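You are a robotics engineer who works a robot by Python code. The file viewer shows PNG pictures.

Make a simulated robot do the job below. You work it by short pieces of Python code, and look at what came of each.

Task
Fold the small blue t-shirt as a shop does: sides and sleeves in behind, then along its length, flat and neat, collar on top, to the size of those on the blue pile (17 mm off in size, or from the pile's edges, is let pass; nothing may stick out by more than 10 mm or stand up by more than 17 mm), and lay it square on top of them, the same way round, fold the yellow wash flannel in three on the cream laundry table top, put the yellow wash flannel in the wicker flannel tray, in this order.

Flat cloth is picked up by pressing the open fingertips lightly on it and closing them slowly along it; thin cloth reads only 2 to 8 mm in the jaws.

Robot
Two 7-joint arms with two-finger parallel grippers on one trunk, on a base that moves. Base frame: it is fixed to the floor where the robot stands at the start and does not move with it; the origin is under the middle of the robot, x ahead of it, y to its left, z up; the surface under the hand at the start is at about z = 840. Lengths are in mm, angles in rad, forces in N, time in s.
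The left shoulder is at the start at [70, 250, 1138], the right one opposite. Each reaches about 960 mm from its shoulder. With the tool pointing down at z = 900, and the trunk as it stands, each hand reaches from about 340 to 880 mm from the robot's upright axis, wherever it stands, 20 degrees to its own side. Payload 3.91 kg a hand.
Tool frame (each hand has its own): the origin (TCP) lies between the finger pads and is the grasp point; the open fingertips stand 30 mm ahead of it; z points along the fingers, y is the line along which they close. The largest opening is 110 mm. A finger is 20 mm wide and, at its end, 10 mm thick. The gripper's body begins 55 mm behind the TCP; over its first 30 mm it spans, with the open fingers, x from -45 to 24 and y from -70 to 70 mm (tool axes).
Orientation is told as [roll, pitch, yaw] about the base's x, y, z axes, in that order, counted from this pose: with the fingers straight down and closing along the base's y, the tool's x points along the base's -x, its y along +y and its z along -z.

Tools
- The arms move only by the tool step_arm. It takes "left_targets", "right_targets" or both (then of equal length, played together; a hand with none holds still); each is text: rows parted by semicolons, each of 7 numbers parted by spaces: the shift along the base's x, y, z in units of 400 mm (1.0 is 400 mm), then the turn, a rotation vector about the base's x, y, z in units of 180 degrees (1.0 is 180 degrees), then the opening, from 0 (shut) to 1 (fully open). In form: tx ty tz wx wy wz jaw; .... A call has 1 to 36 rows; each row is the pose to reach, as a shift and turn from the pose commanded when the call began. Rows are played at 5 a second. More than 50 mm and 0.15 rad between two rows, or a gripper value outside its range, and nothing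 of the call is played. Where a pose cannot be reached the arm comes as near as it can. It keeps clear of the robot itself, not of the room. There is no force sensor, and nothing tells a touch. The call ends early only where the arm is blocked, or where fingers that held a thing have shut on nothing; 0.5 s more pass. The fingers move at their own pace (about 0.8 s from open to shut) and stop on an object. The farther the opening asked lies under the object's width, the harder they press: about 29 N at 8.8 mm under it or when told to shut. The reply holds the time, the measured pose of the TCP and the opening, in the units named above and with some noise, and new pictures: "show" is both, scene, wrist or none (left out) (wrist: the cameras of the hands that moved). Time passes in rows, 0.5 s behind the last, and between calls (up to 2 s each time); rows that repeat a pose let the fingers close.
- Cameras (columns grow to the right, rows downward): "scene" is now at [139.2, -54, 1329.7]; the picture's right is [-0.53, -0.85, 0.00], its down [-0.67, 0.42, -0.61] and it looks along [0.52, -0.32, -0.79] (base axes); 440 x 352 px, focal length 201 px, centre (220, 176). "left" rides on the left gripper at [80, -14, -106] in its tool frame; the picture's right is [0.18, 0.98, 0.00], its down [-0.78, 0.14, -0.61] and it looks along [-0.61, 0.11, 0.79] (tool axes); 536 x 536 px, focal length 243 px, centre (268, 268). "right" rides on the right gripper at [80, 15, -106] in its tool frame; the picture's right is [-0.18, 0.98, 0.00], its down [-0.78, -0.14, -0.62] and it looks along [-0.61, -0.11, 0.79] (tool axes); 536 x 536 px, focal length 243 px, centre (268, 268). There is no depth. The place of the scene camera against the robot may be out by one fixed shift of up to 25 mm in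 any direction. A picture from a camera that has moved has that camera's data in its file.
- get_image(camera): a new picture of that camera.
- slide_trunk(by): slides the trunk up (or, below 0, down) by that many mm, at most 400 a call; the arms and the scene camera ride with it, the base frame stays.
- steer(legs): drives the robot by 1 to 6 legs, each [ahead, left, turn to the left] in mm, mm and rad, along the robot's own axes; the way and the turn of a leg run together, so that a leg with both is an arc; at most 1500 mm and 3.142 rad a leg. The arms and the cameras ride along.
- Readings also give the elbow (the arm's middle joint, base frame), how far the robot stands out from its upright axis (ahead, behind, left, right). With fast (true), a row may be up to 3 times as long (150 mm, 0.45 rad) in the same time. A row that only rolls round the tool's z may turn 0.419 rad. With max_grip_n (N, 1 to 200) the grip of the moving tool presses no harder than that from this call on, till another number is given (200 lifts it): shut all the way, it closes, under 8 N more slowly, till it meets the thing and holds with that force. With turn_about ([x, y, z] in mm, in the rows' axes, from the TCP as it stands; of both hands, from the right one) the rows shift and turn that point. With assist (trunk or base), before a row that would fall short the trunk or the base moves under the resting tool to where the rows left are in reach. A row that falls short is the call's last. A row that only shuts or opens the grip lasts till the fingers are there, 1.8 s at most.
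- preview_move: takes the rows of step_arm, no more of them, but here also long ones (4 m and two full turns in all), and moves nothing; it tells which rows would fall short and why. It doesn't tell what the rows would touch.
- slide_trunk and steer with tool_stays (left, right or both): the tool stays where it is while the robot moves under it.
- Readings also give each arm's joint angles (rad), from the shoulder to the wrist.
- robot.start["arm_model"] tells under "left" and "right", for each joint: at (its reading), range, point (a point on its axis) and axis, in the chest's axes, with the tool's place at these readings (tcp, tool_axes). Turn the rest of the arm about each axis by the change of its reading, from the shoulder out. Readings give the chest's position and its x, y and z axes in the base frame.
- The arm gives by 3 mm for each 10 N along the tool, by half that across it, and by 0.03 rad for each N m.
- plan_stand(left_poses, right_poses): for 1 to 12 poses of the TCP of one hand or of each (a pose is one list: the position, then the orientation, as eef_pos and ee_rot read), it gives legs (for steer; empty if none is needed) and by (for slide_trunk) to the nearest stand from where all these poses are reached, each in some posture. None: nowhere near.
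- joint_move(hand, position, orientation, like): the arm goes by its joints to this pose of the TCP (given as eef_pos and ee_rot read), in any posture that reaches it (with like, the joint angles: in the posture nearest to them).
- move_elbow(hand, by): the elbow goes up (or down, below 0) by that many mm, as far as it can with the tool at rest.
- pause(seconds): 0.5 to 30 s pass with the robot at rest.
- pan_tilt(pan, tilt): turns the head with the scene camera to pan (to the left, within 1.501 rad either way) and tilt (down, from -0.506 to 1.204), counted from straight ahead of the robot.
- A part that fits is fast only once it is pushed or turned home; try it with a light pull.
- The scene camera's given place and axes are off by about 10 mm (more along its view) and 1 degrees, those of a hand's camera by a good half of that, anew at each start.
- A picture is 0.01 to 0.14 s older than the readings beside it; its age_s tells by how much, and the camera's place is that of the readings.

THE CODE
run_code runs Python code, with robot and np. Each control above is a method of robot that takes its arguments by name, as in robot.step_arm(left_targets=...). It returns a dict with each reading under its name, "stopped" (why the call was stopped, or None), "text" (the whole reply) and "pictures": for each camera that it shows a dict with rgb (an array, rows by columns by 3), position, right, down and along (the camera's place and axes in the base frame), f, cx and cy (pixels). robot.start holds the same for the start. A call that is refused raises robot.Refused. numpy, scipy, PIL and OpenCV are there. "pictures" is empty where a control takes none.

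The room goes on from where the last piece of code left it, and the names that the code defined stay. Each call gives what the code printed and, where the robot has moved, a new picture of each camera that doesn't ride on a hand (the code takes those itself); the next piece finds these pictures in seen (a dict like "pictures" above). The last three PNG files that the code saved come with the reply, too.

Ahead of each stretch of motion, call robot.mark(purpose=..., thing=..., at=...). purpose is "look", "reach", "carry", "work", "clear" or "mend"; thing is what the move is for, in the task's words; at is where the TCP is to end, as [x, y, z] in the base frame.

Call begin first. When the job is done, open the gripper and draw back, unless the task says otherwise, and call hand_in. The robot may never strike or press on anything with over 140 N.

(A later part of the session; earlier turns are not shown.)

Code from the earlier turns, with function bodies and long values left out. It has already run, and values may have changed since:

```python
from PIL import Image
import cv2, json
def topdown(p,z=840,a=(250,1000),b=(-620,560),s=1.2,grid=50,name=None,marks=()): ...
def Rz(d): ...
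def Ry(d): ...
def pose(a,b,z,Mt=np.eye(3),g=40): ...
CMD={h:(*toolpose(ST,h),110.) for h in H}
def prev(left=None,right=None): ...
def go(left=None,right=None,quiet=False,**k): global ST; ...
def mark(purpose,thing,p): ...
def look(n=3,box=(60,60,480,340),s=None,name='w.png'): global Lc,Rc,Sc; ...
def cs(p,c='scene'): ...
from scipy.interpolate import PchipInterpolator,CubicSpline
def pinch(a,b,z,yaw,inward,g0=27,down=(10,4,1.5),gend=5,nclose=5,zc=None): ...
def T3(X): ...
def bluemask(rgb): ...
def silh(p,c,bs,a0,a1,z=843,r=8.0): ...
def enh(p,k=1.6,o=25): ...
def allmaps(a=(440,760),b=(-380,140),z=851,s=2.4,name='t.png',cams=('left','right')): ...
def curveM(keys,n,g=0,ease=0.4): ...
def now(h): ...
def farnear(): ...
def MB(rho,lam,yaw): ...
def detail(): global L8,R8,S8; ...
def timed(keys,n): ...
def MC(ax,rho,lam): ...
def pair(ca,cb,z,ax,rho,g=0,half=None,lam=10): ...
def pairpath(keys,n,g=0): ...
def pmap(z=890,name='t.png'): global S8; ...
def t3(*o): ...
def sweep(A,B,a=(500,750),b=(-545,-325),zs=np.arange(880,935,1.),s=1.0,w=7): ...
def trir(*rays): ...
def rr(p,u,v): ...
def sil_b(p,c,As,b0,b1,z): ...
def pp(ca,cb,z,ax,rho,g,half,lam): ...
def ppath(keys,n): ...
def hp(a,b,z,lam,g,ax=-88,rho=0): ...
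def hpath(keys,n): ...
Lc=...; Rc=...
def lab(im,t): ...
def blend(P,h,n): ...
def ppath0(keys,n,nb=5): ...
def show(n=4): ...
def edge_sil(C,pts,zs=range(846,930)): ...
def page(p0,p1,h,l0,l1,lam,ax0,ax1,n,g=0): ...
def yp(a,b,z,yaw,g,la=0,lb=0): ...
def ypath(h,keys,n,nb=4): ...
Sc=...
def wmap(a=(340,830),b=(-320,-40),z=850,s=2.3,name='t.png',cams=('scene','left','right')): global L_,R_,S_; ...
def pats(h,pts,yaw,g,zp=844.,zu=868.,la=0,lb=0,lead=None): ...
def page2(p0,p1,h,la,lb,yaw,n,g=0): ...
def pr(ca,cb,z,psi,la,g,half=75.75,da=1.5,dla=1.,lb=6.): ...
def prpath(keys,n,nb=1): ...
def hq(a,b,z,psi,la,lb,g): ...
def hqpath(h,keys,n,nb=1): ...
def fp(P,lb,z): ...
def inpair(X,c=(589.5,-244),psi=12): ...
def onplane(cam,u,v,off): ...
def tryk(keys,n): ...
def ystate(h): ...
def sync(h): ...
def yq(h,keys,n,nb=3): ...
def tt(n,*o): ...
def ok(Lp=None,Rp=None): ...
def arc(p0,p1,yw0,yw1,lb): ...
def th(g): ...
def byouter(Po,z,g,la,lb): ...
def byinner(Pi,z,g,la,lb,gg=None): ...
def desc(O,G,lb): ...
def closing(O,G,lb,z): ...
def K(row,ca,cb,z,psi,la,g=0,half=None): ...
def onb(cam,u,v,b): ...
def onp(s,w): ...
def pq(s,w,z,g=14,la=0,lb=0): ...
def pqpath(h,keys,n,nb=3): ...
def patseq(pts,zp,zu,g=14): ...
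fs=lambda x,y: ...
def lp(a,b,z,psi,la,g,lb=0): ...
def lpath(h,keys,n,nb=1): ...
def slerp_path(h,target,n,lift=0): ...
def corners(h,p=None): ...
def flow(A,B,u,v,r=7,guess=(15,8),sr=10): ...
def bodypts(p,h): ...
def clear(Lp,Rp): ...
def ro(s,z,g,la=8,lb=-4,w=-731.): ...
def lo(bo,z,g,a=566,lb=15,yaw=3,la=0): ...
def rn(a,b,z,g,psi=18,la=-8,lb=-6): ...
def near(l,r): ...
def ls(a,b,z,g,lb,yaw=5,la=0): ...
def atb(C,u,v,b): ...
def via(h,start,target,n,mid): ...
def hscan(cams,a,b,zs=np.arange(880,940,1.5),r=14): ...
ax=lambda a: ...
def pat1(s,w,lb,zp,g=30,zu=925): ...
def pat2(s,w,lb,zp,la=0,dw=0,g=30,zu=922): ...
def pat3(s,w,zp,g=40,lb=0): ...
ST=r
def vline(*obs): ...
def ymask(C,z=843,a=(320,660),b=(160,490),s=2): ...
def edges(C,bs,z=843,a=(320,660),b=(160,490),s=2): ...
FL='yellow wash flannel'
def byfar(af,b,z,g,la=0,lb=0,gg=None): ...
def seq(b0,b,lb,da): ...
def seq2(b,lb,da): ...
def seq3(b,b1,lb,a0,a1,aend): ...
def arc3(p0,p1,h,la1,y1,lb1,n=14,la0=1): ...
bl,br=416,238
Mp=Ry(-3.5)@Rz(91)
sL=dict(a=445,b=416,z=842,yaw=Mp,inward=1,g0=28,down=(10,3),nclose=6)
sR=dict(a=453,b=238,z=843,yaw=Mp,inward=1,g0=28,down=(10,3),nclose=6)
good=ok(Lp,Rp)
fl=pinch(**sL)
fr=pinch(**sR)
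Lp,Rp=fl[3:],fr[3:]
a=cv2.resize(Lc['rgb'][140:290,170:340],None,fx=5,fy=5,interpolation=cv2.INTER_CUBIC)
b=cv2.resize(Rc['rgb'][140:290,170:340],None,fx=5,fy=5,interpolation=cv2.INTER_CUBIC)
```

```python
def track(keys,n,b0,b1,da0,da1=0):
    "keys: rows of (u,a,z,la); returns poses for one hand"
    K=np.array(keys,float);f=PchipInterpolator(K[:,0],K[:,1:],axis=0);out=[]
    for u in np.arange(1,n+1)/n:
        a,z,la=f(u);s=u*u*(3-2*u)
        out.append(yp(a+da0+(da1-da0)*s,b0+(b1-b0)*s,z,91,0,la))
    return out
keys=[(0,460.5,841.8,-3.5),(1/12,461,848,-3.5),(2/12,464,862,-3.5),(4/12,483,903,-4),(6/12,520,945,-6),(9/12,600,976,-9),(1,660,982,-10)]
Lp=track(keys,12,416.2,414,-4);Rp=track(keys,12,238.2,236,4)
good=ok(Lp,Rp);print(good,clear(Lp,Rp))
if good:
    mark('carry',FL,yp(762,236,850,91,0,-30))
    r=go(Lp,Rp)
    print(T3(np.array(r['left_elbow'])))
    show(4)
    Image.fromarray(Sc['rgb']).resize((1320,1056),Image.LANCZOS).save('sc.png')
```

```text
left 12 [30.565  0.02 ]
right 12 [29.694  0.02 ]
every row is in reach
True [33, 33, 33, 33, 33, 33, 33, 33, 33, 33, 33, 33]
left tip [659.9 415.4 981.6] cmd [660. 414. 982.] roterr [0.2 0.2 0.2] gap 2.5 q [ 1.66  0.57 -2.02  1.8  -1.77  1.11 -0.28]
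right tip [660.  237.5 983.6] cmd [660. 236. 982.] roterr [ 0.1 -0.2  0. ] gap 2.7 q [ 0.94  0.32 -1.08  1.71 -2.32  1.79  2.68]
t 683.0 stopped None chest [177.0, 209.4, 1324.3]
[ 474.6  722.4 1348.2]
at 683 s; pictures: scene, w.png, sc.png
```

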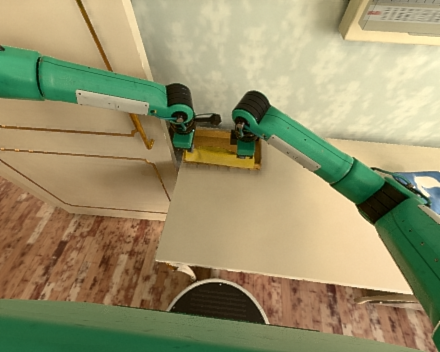

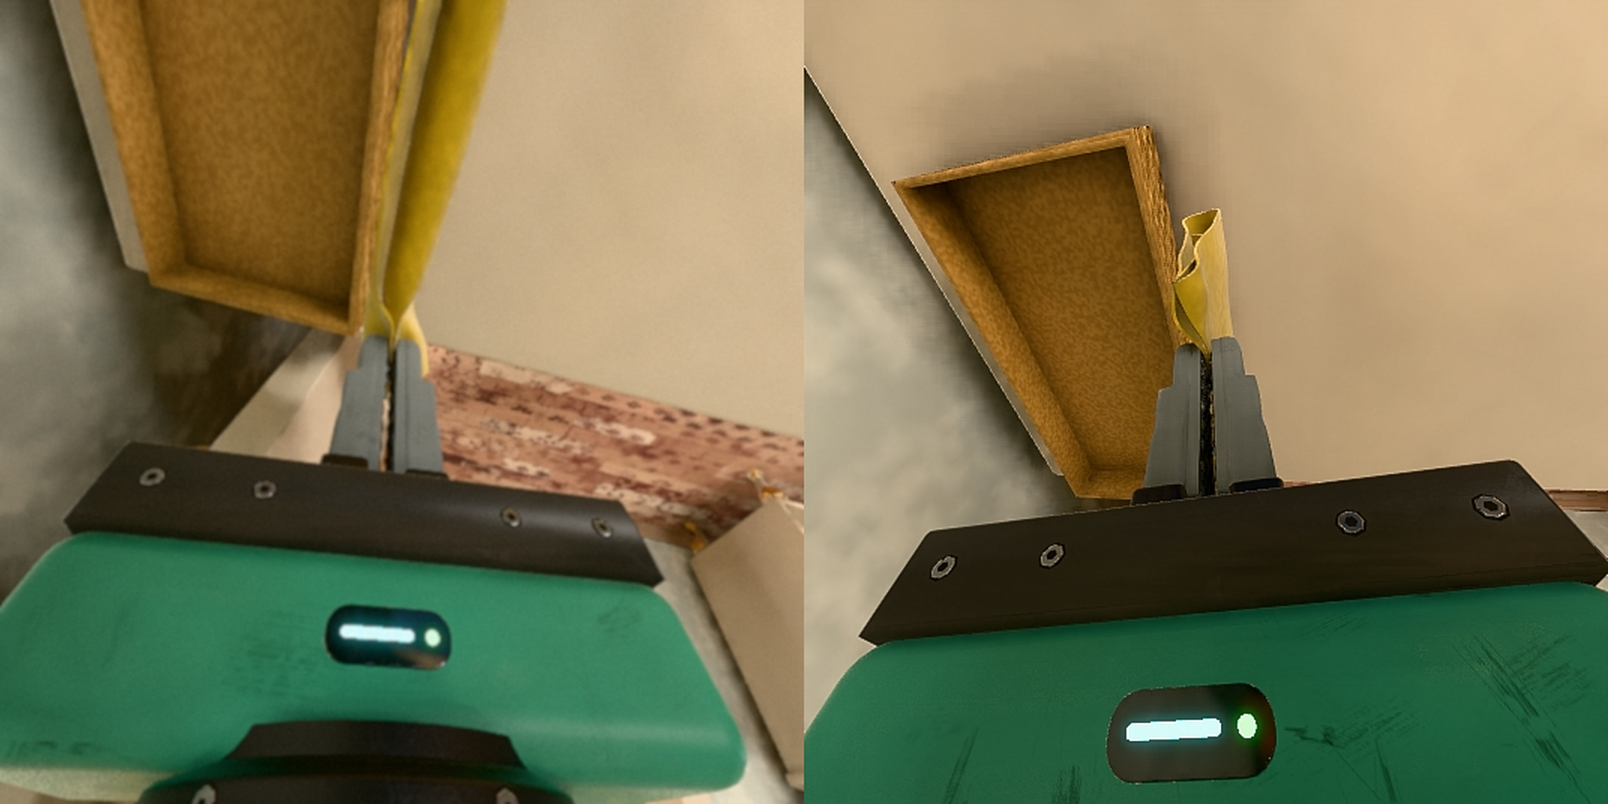

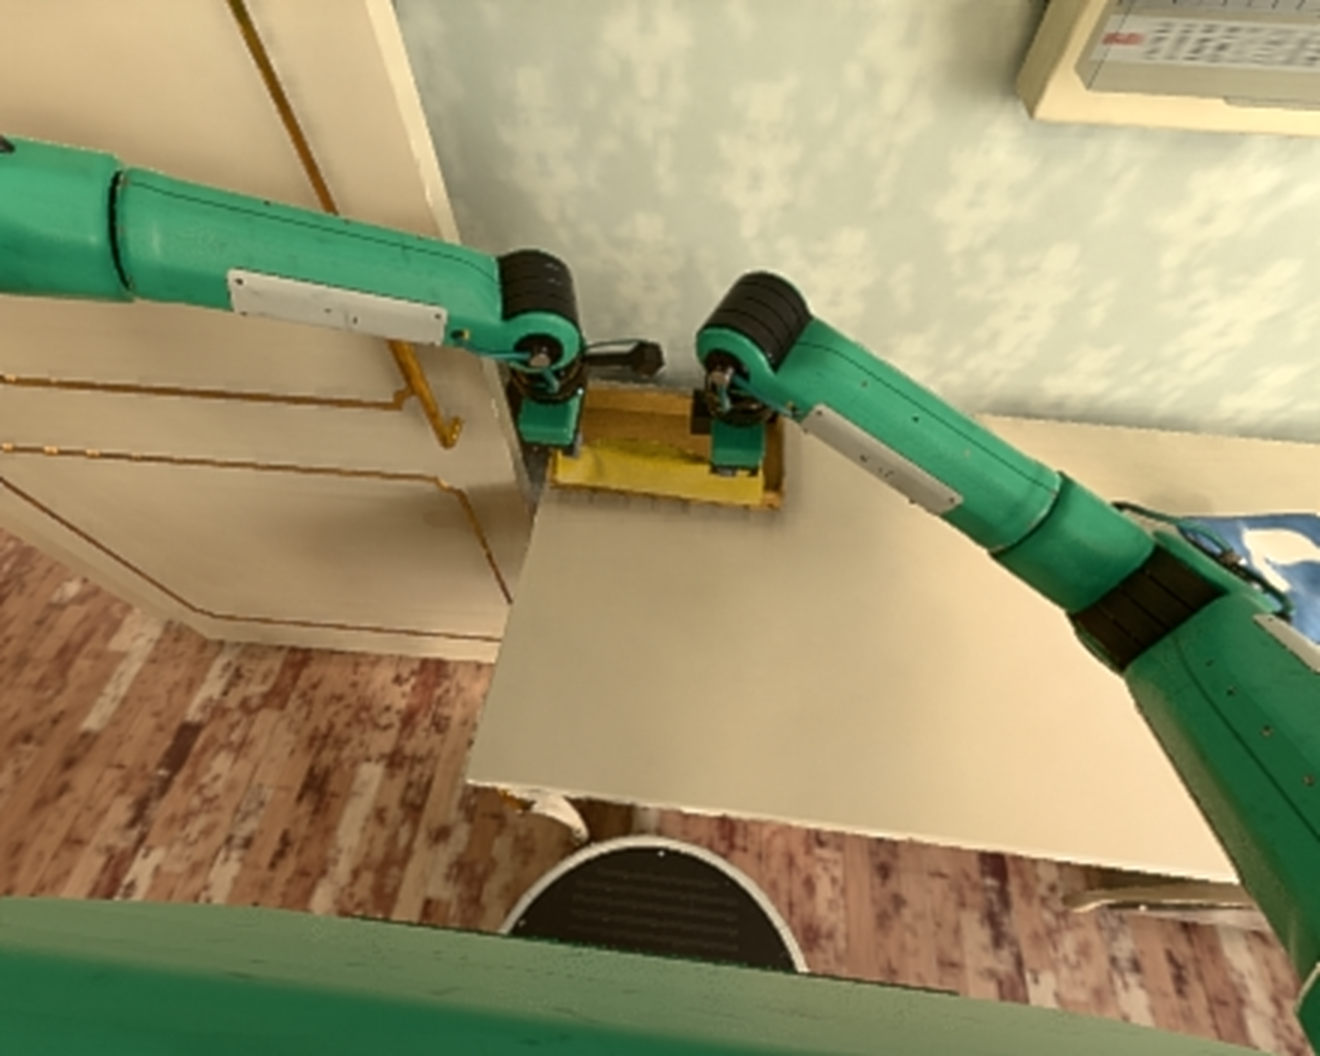

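```python
ims=[np.hstack([topdown(cs(C,n),z,(640,930),(120,520),2,20) for z in (881,845)]) for C,n in ((Lc,'left'),(Rc,'right'))]
Image.fromarray(np.vstack(ims)).save('td.png')
for C,n in ((Lc,'left'),(Rc,'right')): print(n,T3(cs(C,n)['position']))
a=cv2.resize(Rc['rgb'][120:260,220:320],None,fx=7,fy=7,interpolation=cv2.INTER_CUBIC)
Image.fromarray(a).save('r.png')
```

```text
left [ 646.4  330.5 1117.5]
right [ 628.3  161.4 1105.7]
at 683 s; pictures: td.png, r.png
```

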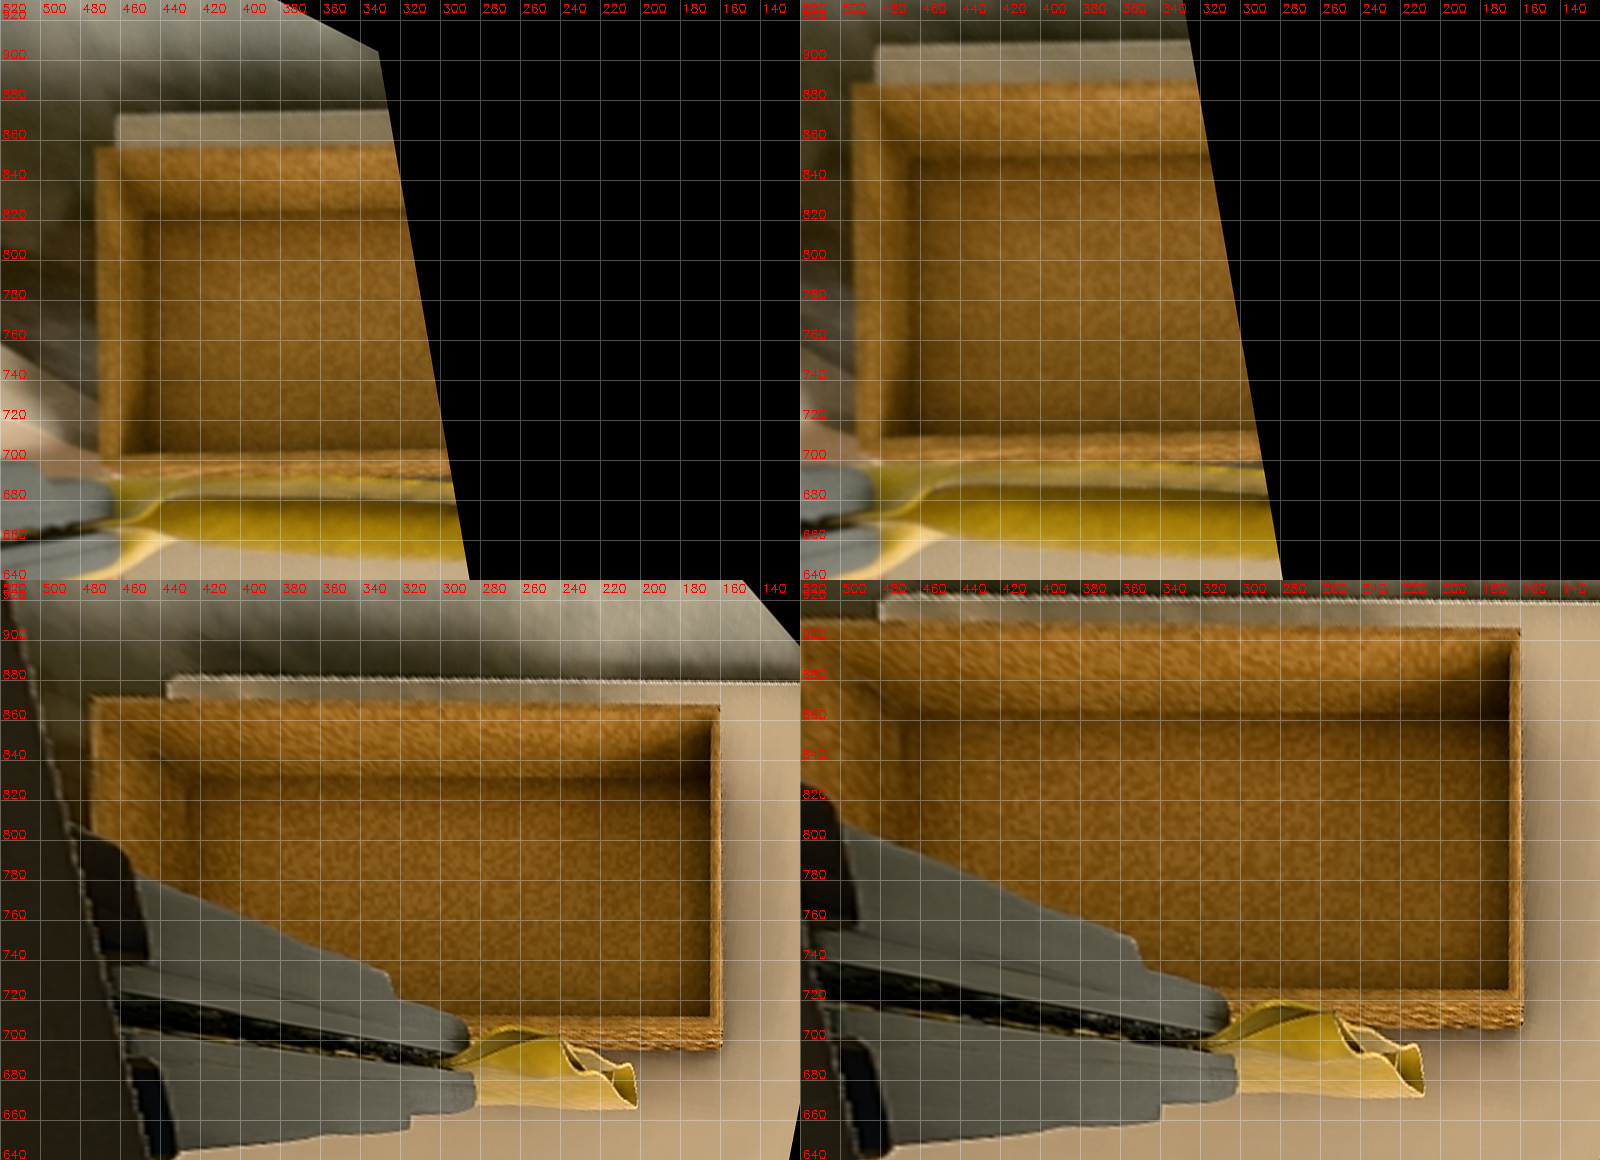

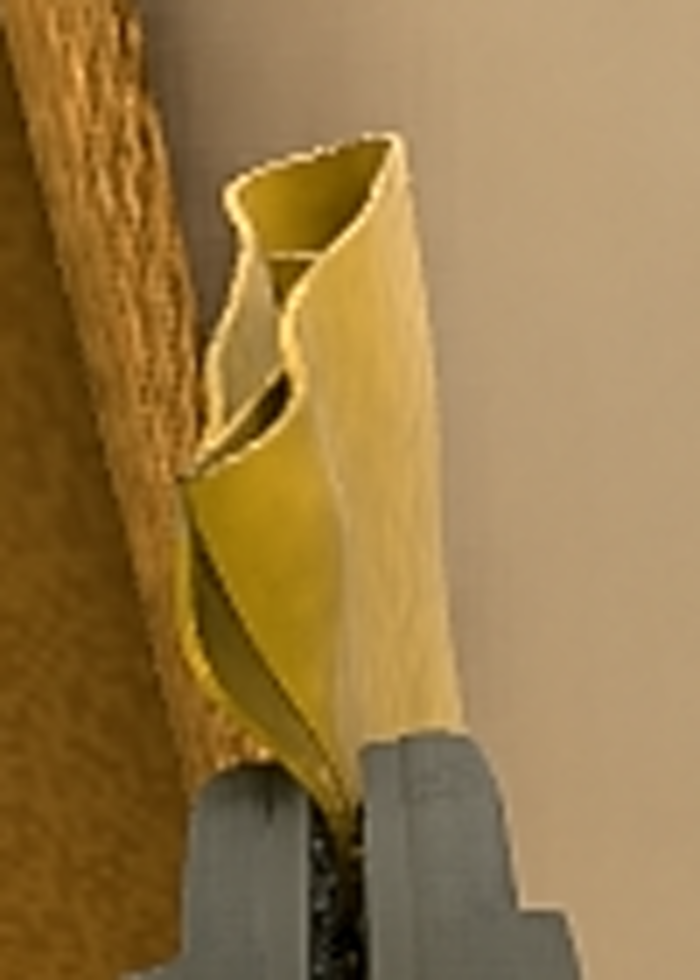

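```python
n=20
keys=[(0,660,982,-10),(1/n,674,981.5,-11),(3/n,735,974,-15),(5/n,790,958,-19),(7/n,818,935,-21),(9/n,821,915,-22),(11/n,810,904,-24),(13/n,795,893,-27),(15/n,782,880,-31),(17/n,773,868,-34),(19/n,769,860,-35),(1,768.5,858,-35)]
Lp=track(keys,n,414,413.5,0,-1);Rp=track(keys,n,236,235.5,0,1)
good=ok(Lp,Rp);print(good,min(clear(Lp,Rp)))
if good:
    mark('carry',FL,Rp[-1])
    r=go(Lp,Rp)
    print(T3(np.array(r['left_elbow'])))
    show(4)
    ims=[topdown(cs(C,n_),851,(680,900),(140,490),2.8,20) for C,n_ in ((Lc,'left'),(Rc,'right'))]
    Image.fromarray(np.vstack(ims)).save('td.png')
```

```text
left 20 [32.386  0.038]
right 20 [32.451  0.038]
every row is in reach
True 33
left tip [768.3 414.4 858.5] cmd [767.5 413.5 858. ] roterr [0.2 0.2 0.4] gap 2.5 q [ 1.4   0.45 -2.09  1.51 -2.48  0.85  0.06]
right tip [768.7 236.7 859.1] cmd [769.5 235.5 858. ] roterr [ 0.1 -0.2  0.1] gap 2.7 q [ 0.84  0.29 -1.24  1.41 -2.83  1.24  2.7 ]
t 688.2 stopped None chest [177.3, 209.1, 1325.6]
[ 489.7  679.8 1251.9]
at 688 s; pictures: scene, w.png, td.png
```

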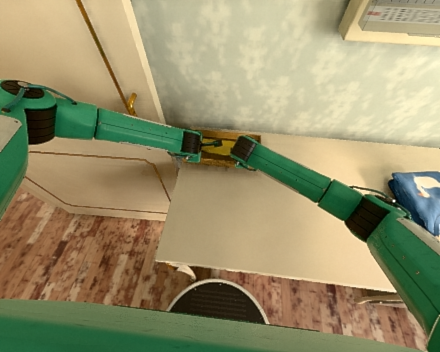

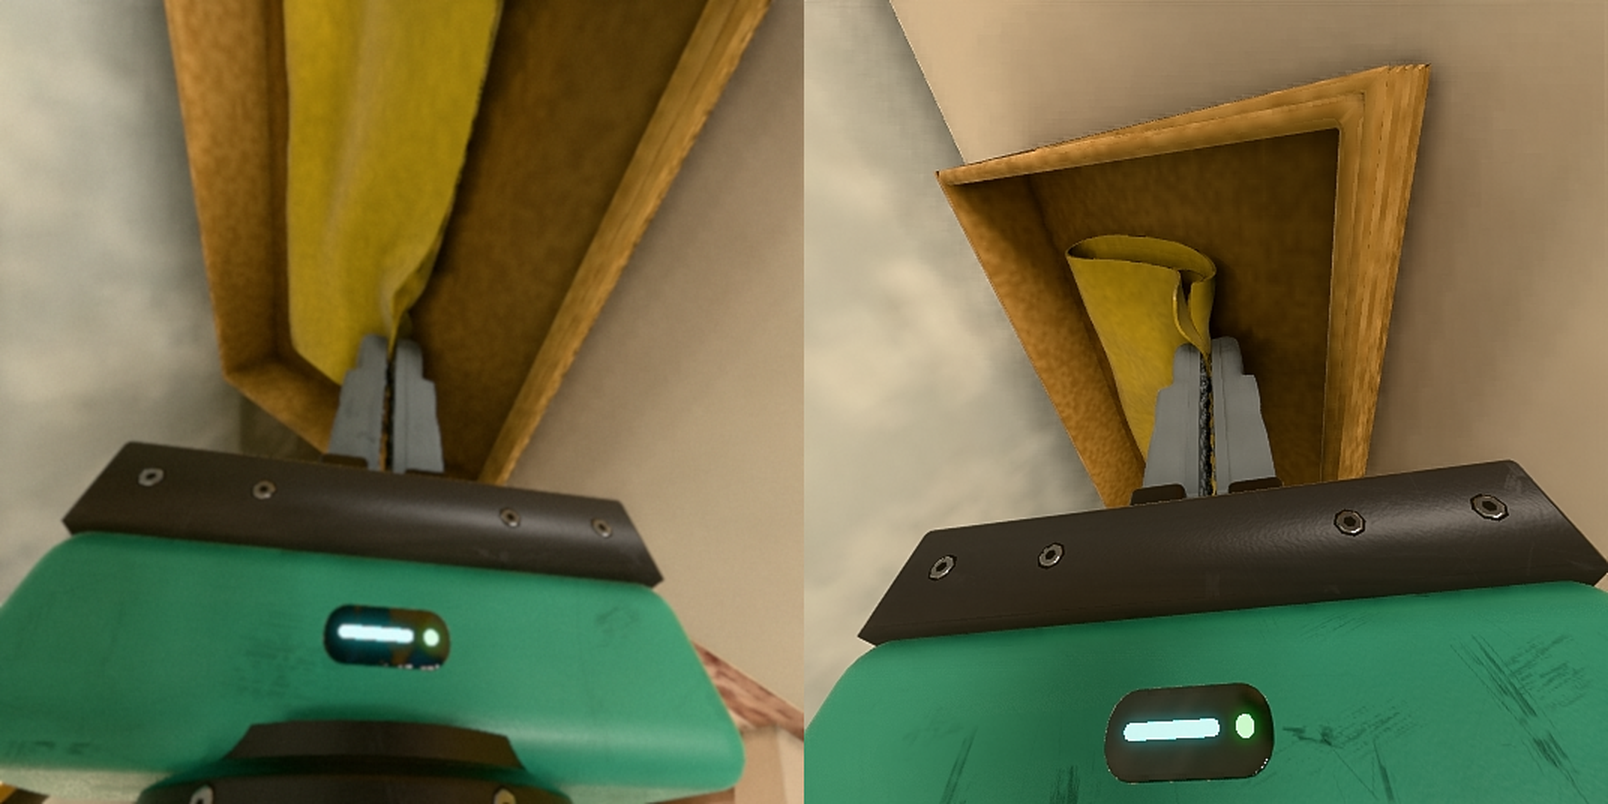

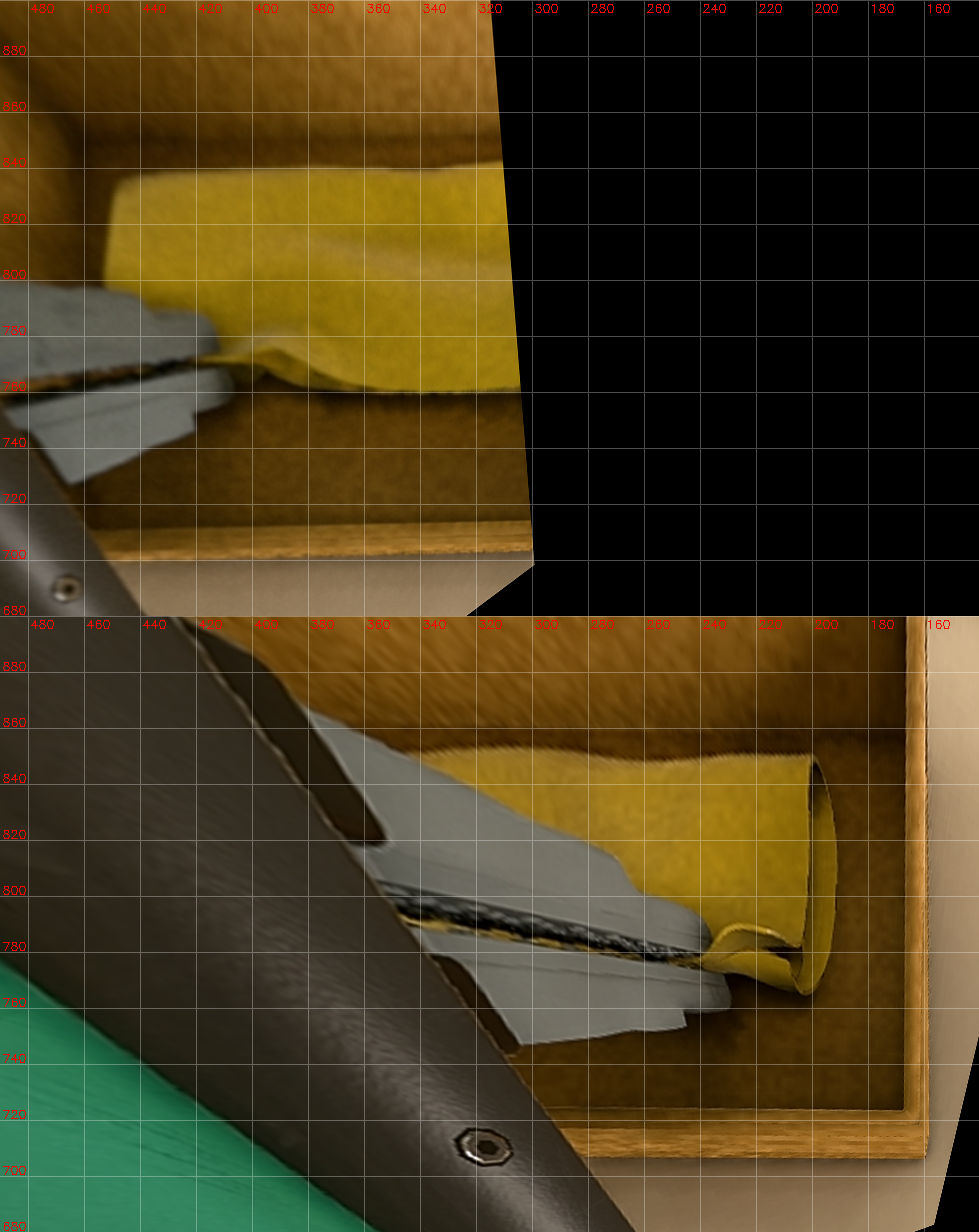

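```python
def rel(a,b):
    c,s=np.cos(np.radians(35)),np.sin(np.radians(35));out=[]
    for g in (10,18):
        d=(g-2.6)/2;out.append(yp(a+d*c,b,858+d*s,91,g,-35))
    a1,z1=a+d*c,858+d*s
    for t in (8,20,34):
        out.append(yp(a1-t*s,b,z1+t*c,91,18,-35))
    a2,z2=a1-34*s,z1+34*c
    out+=[yp(a2-3,b,z2+14,91,16,-29),yp(a2+3,b,z2+24,91,12,-21),yp(a2+13,b,z2+28,91,10,-13)]
    return out
Lp,Rp=rel(767.5,413.5),rel(769.5,235.5)
good=ok(Lp,Rp);print(good,min(clear(Lp,Rp)))
if good:
    mark('clear',FL,Rp[-1])
    r=go(Lp,Rp)
    print(T3(np.array(r['left_elbow'])))
    show(4)
    ims=[topdown(cs(C,n_),851,(680,900),(140,490),2.8,20) for C,n_ in ((Lc,'left'),(Rc,'right'))]
    Image.fromarray(np.vstack(ims)).save('td.png')
    for C,n_ in ((Lc,'left'),(Rc,'right')): print(n_,T3(cs(C,n_)['position']))
```

```text
left 8 [15.668  0.14 ]
right 8 [15.668  0.14 ]
every row is in reach
True 33
left tip [768.1 414.2 918.8] cmd [767.3 413.5 918.3] roterr [-0.1  0.1  0. ] gap 10.3 q [ 1.55  0.41 -2.05  1.38 -1.72  0.96 -0.5 ]
right tip [769.4 237.1 919.5] cmd [769.3 235.5 918.3] roterr [ 0.2 -0.1  0. ] gap 9.8 q [ 0.99  0.22 -1.12  1.29 -2.39  1.52  2.47]
t 690.9 stopped None chest [177.6, 208.9, 1324.3]
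[ 502.3  666.8 1305.8]
left [ 746.9  330.  1053.9]
right [ 731.7  161.  1039.7]
at 691 s; pictures: scene, w.png, td.png
```

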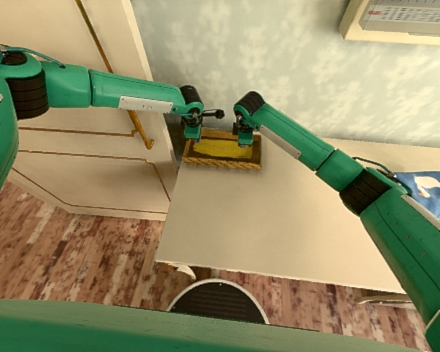

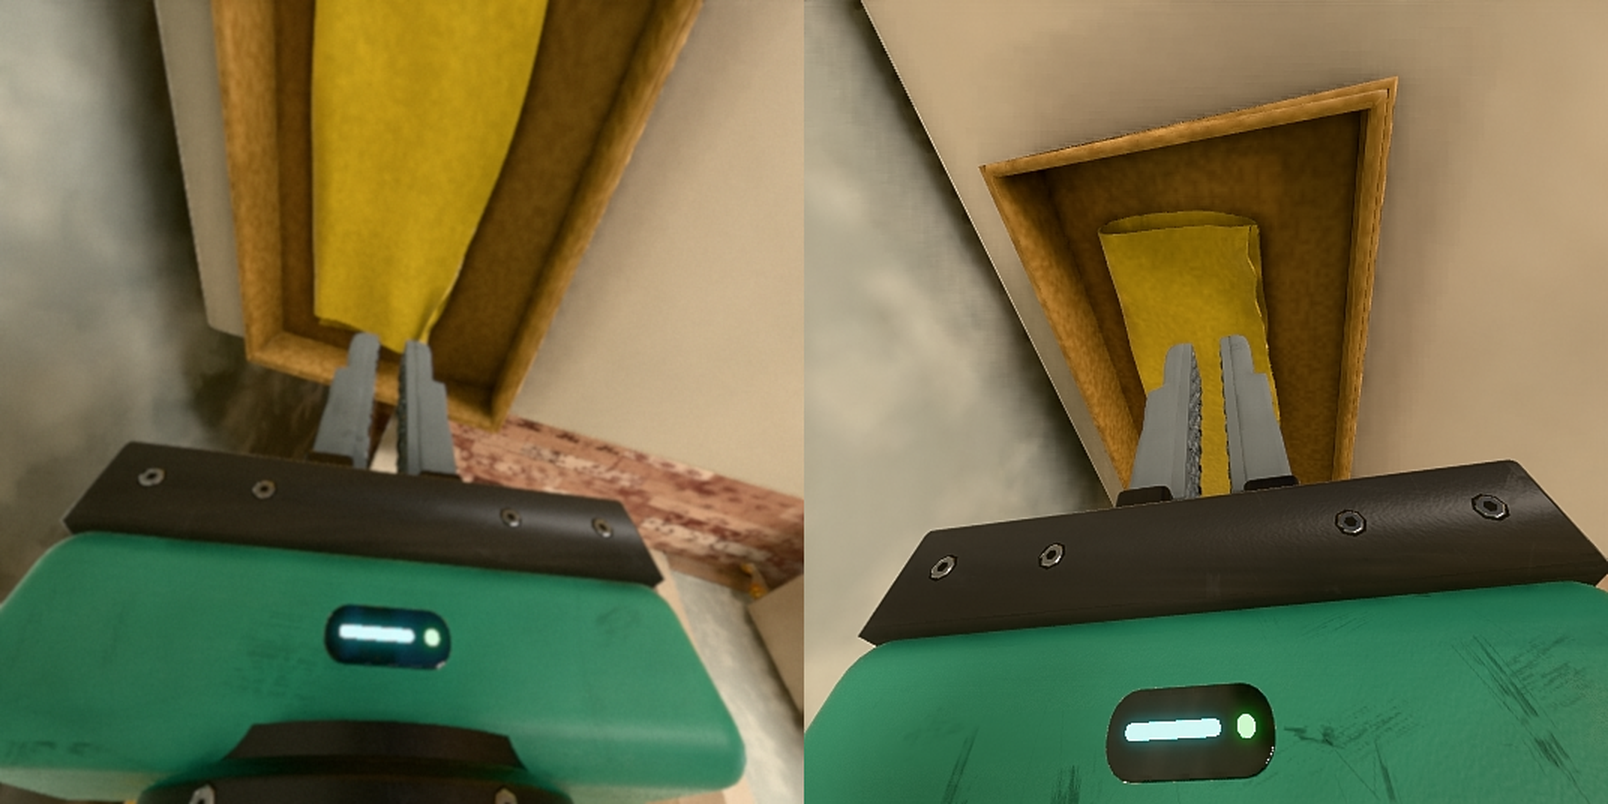

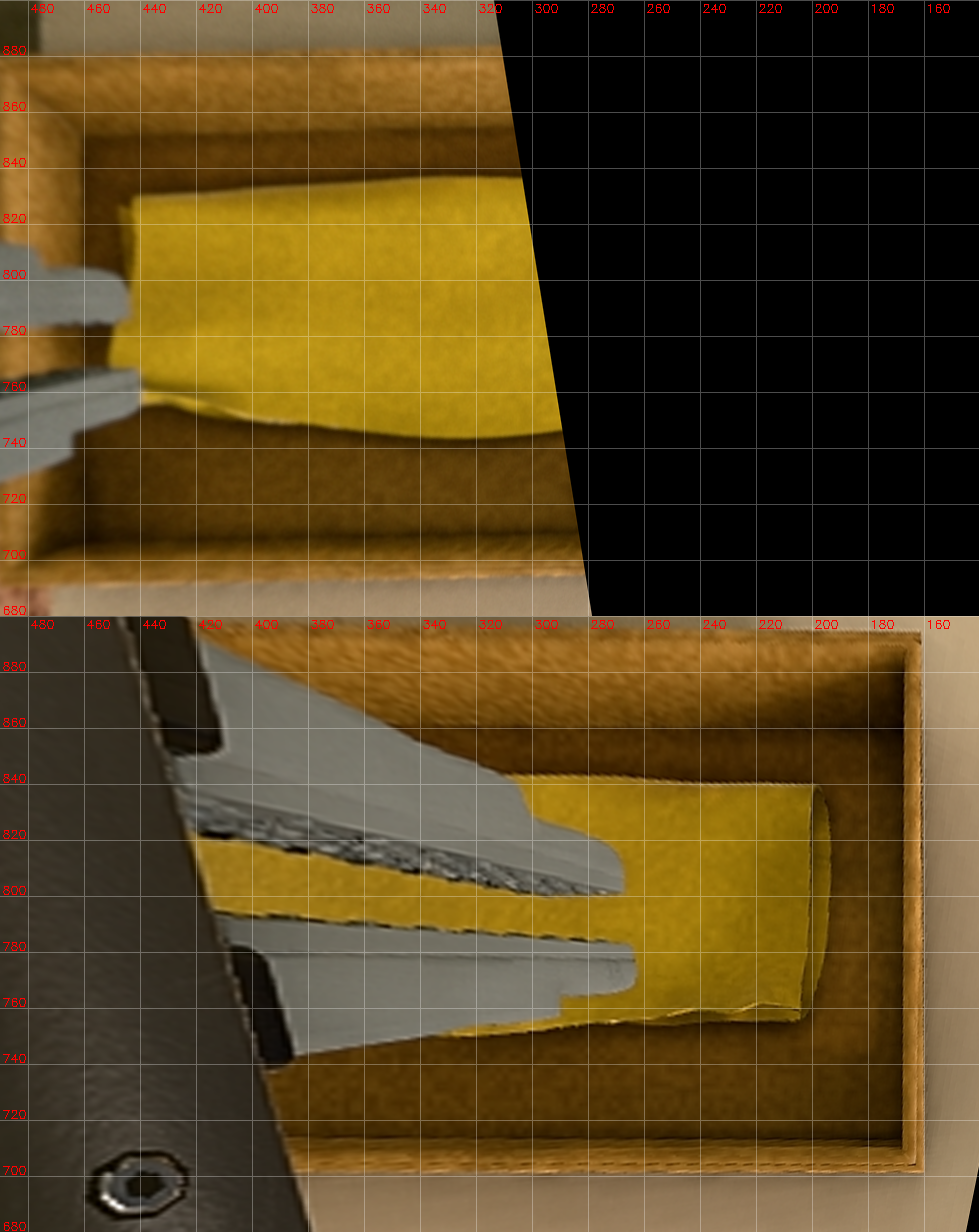

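```python
look(12)
a=cv2.resize(Lc['rgb'][130:270,190:340],None,fx=7,fy=7,interpolation=cv2.INTER_CUBIC)
Image.fromarray(np.clip(a.astype(float)*1.25,0,255).astype(np.uint8)).save('l.png')
a=cv2.resize(Rc['rgb'][125:265,180:330],None,fx=7,fy=7,interpolation=cv2.INTER_CUBIC)
Image.fromarray(np.clip(a.astype(float)*1.4,0,255).astype(np.uint8)).save('r.png')
a=cv2.resize(Sc['rgb'][115:180,170:280],None,fx=10,fy=10,interpolation=cv2.INTER_CUBIC)
Image.fromarray(a).save('s.png')
```

```text
at 691 s; pictures: l.png, r.png, s.png
```

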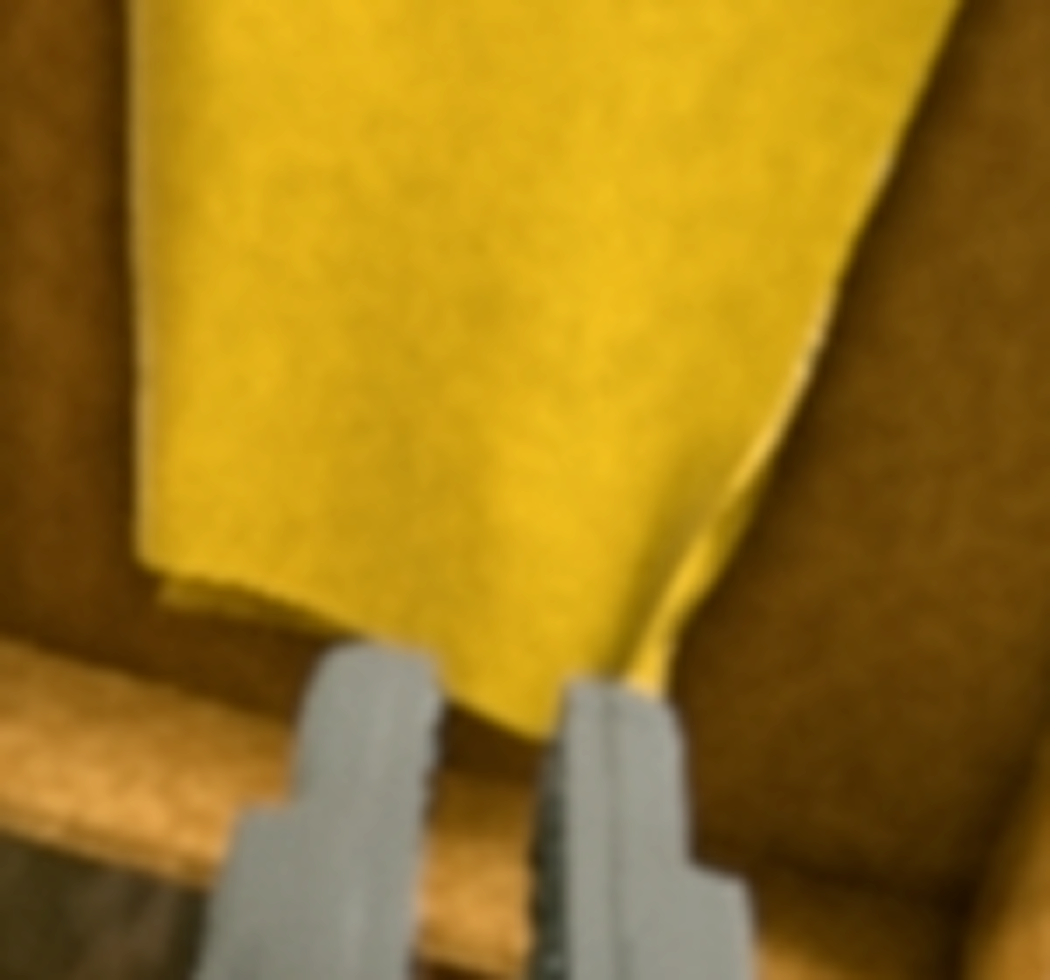

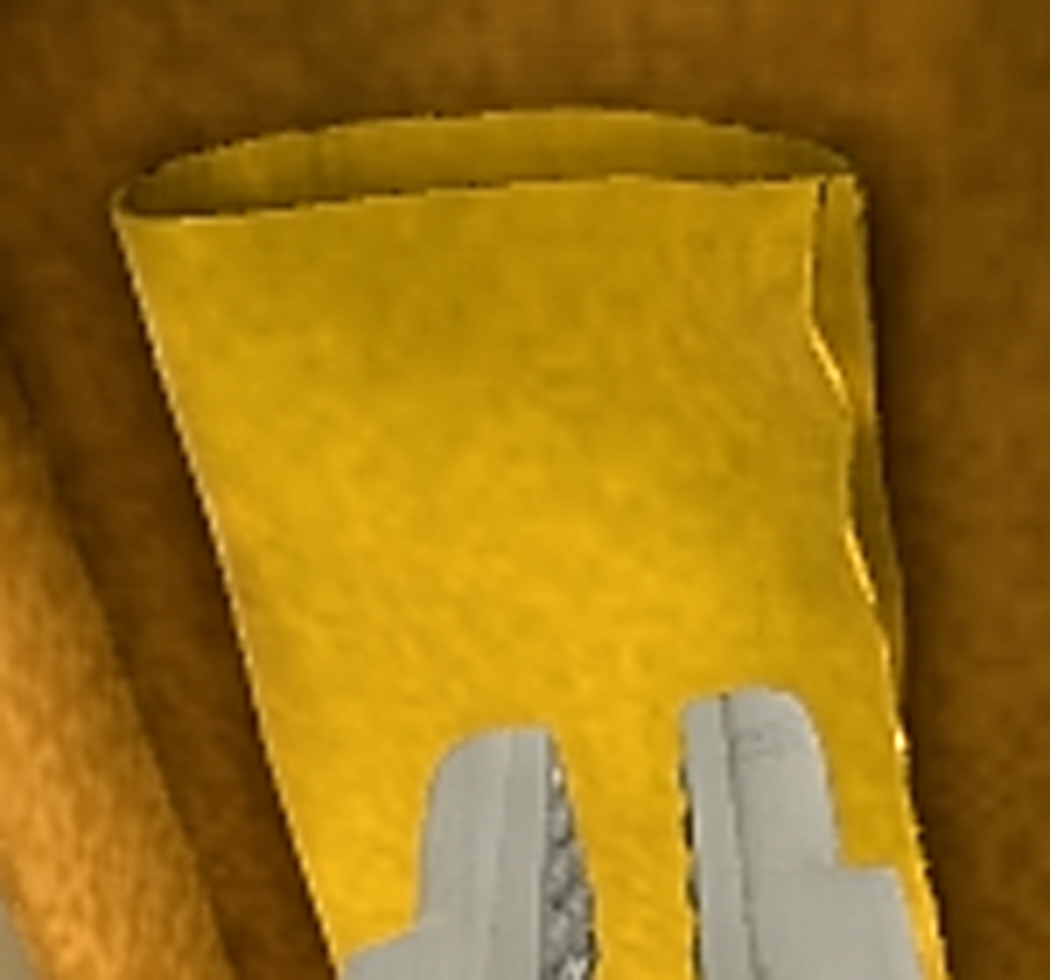

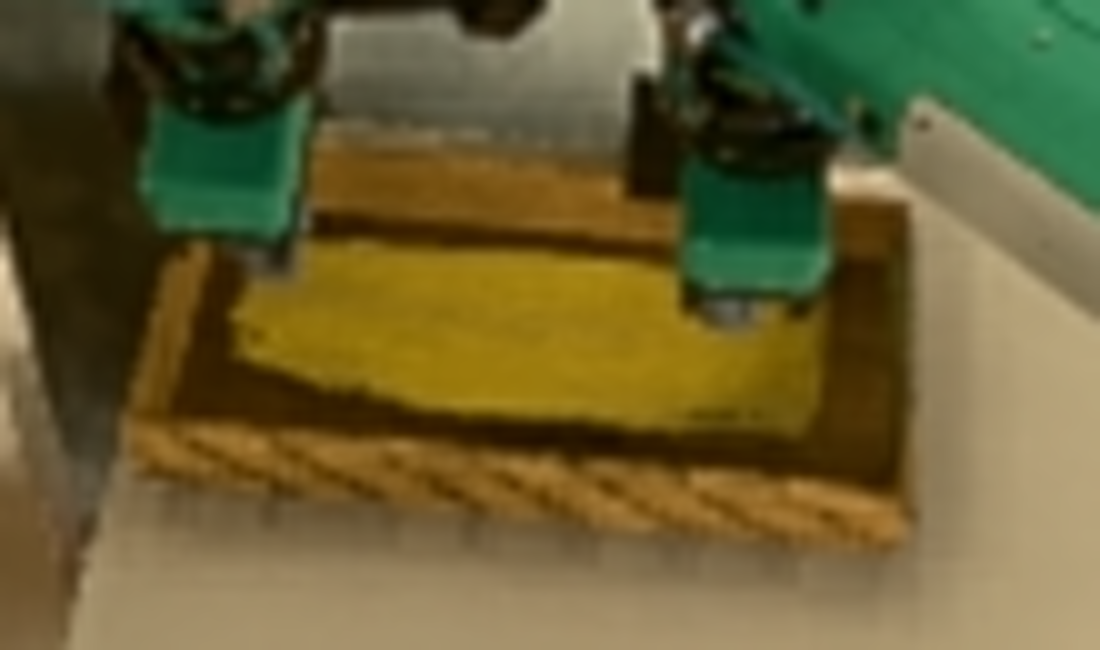

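```python
Lp=via('left',CMD['left'],byfar(793,421,866,7,1.5),5,[(0.5,781,418,899)])
Lp+=[byfar(793,421,z,7,1.5) for z in (856,851,849)]
good=ok(Lp,None);print(good,clear(Lp,[CMD['right']]*len(Lp)))
if good:
    mark('work',FL,Lp[-1])
    r=go(Lp,None)
    print(T3(np.array(r['left_elbow'])))
    show(4)
    topdown(cs(Lc,'left'),851,(680,900),(280,490),4,20,'td.png')
```

```text
left 8 [15.59   0.055]
every row is in reach
True [35, 37, 39, 39, 42, 41, 41, 41]
left tip [790.2 421.6 853. ] cmd [789.5 421.  849.1] roterr [ 0.3 -0.1  0.3] gap 7.0 q [ 1.37  0.25 -1.96  0.9  -1.44  1.13 -0.91]
right tip [768.9 236.6 919.9] cmd [769.3 235.5 918.3] roterr [ 0.2 -0.2  0. ] gap 9.8 q [ 0.99  0.22 -1.12  1.29 -2.39  1.52  2.47]
t 692.7 stopped None chest [176.7, 209.2, 1324.3]
[ 513.6  603.8 1239. ]
at 693 s; pictures: scene, w.png, td.png
```

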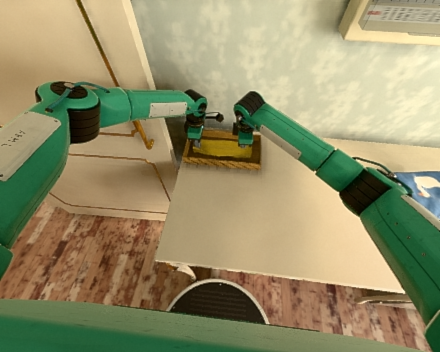

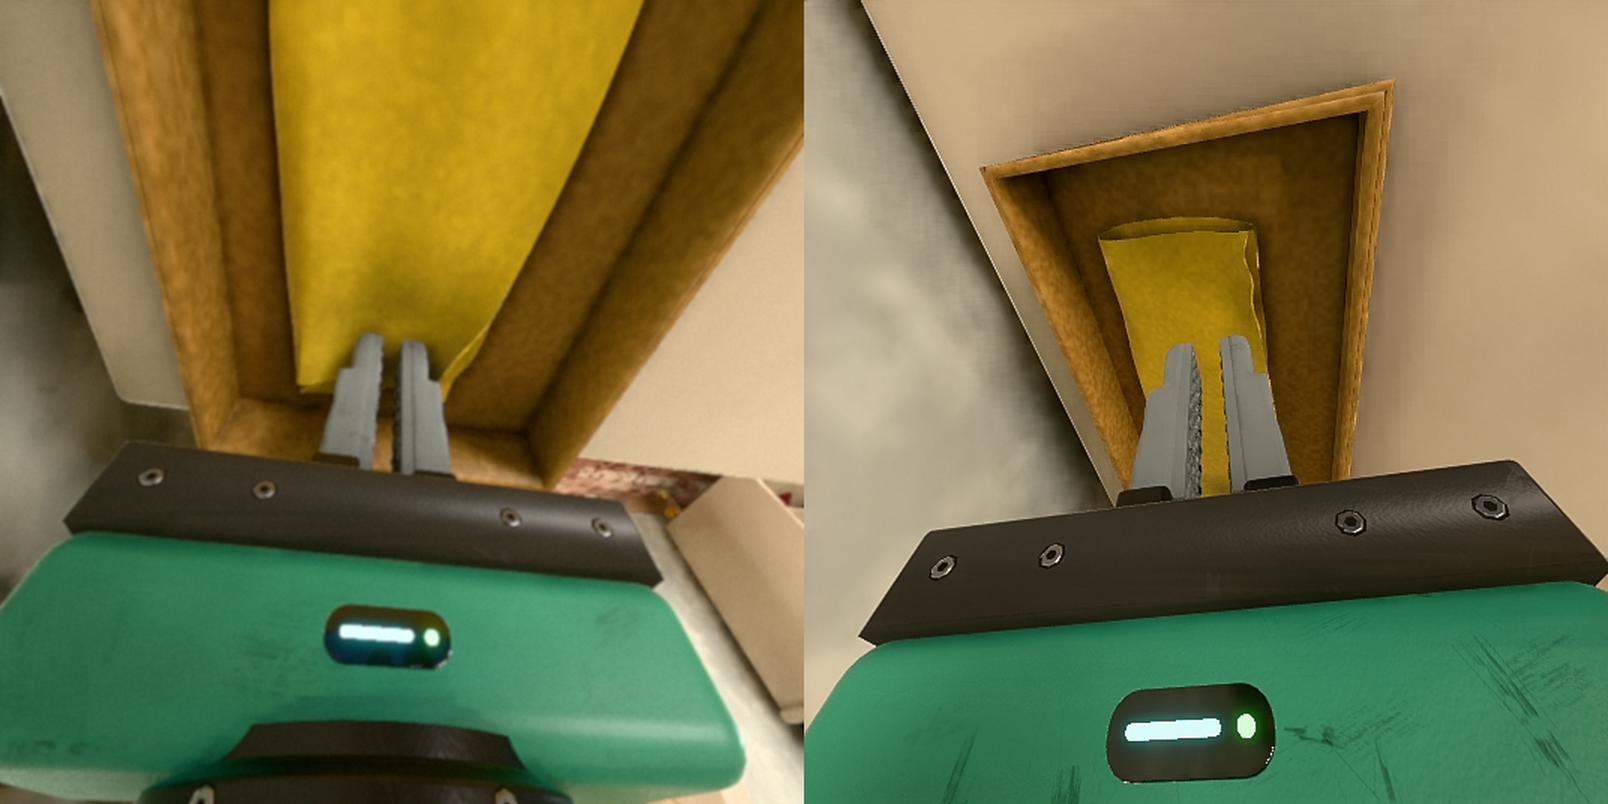

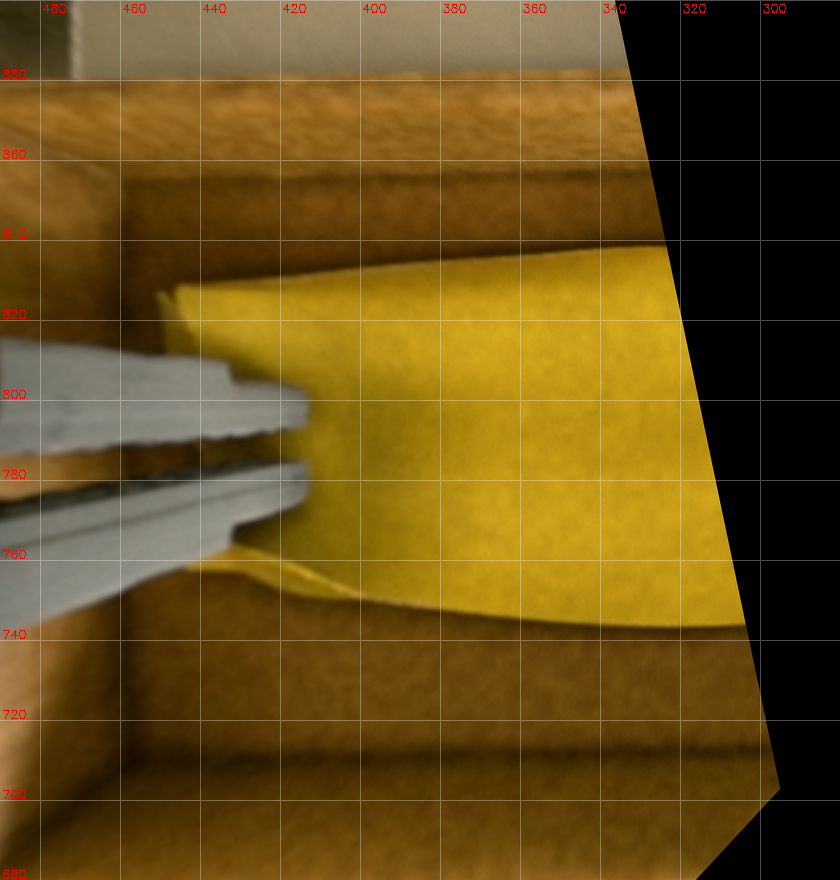

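```python
Lp=[byfar(793,421,849.7,g,1.7) for g in (13,19,25,30,34)]+[byfar(793,421,849.9,34,-0.3)]
good=ok(Lp,None)
if good:
    mark('work',FL,Lp[-1])
    r=go(Lp,None)
    show(4)
    topdown(cs(Lc,'left'),853,(680,900),(280,490),4,20,'td.png')
```

```text
left 6 [3.002 0.035]
every row is in reach
left tip [777.5 421.5 853.2] cmd [776.  421.  849.8] roterr [0.2 0.1 0.3] gap 33.9 q [ 1.39  0.29 -1.98  1.02 -1.48  1.09 -0.83]
right tip [769.2 236.7 919.7] cmd [769.3 235.5 918.3] roterr [ 0.2 -0.2  0. ] gap 9.8 q [ 0.99  0.22 -1.12  1.29 -2.39  1.52  2.47]
t 694.3 stopped None chest [177.1, 209.2, 1324.2]
at 694 s; pictures: scene, w.png, td.png
```

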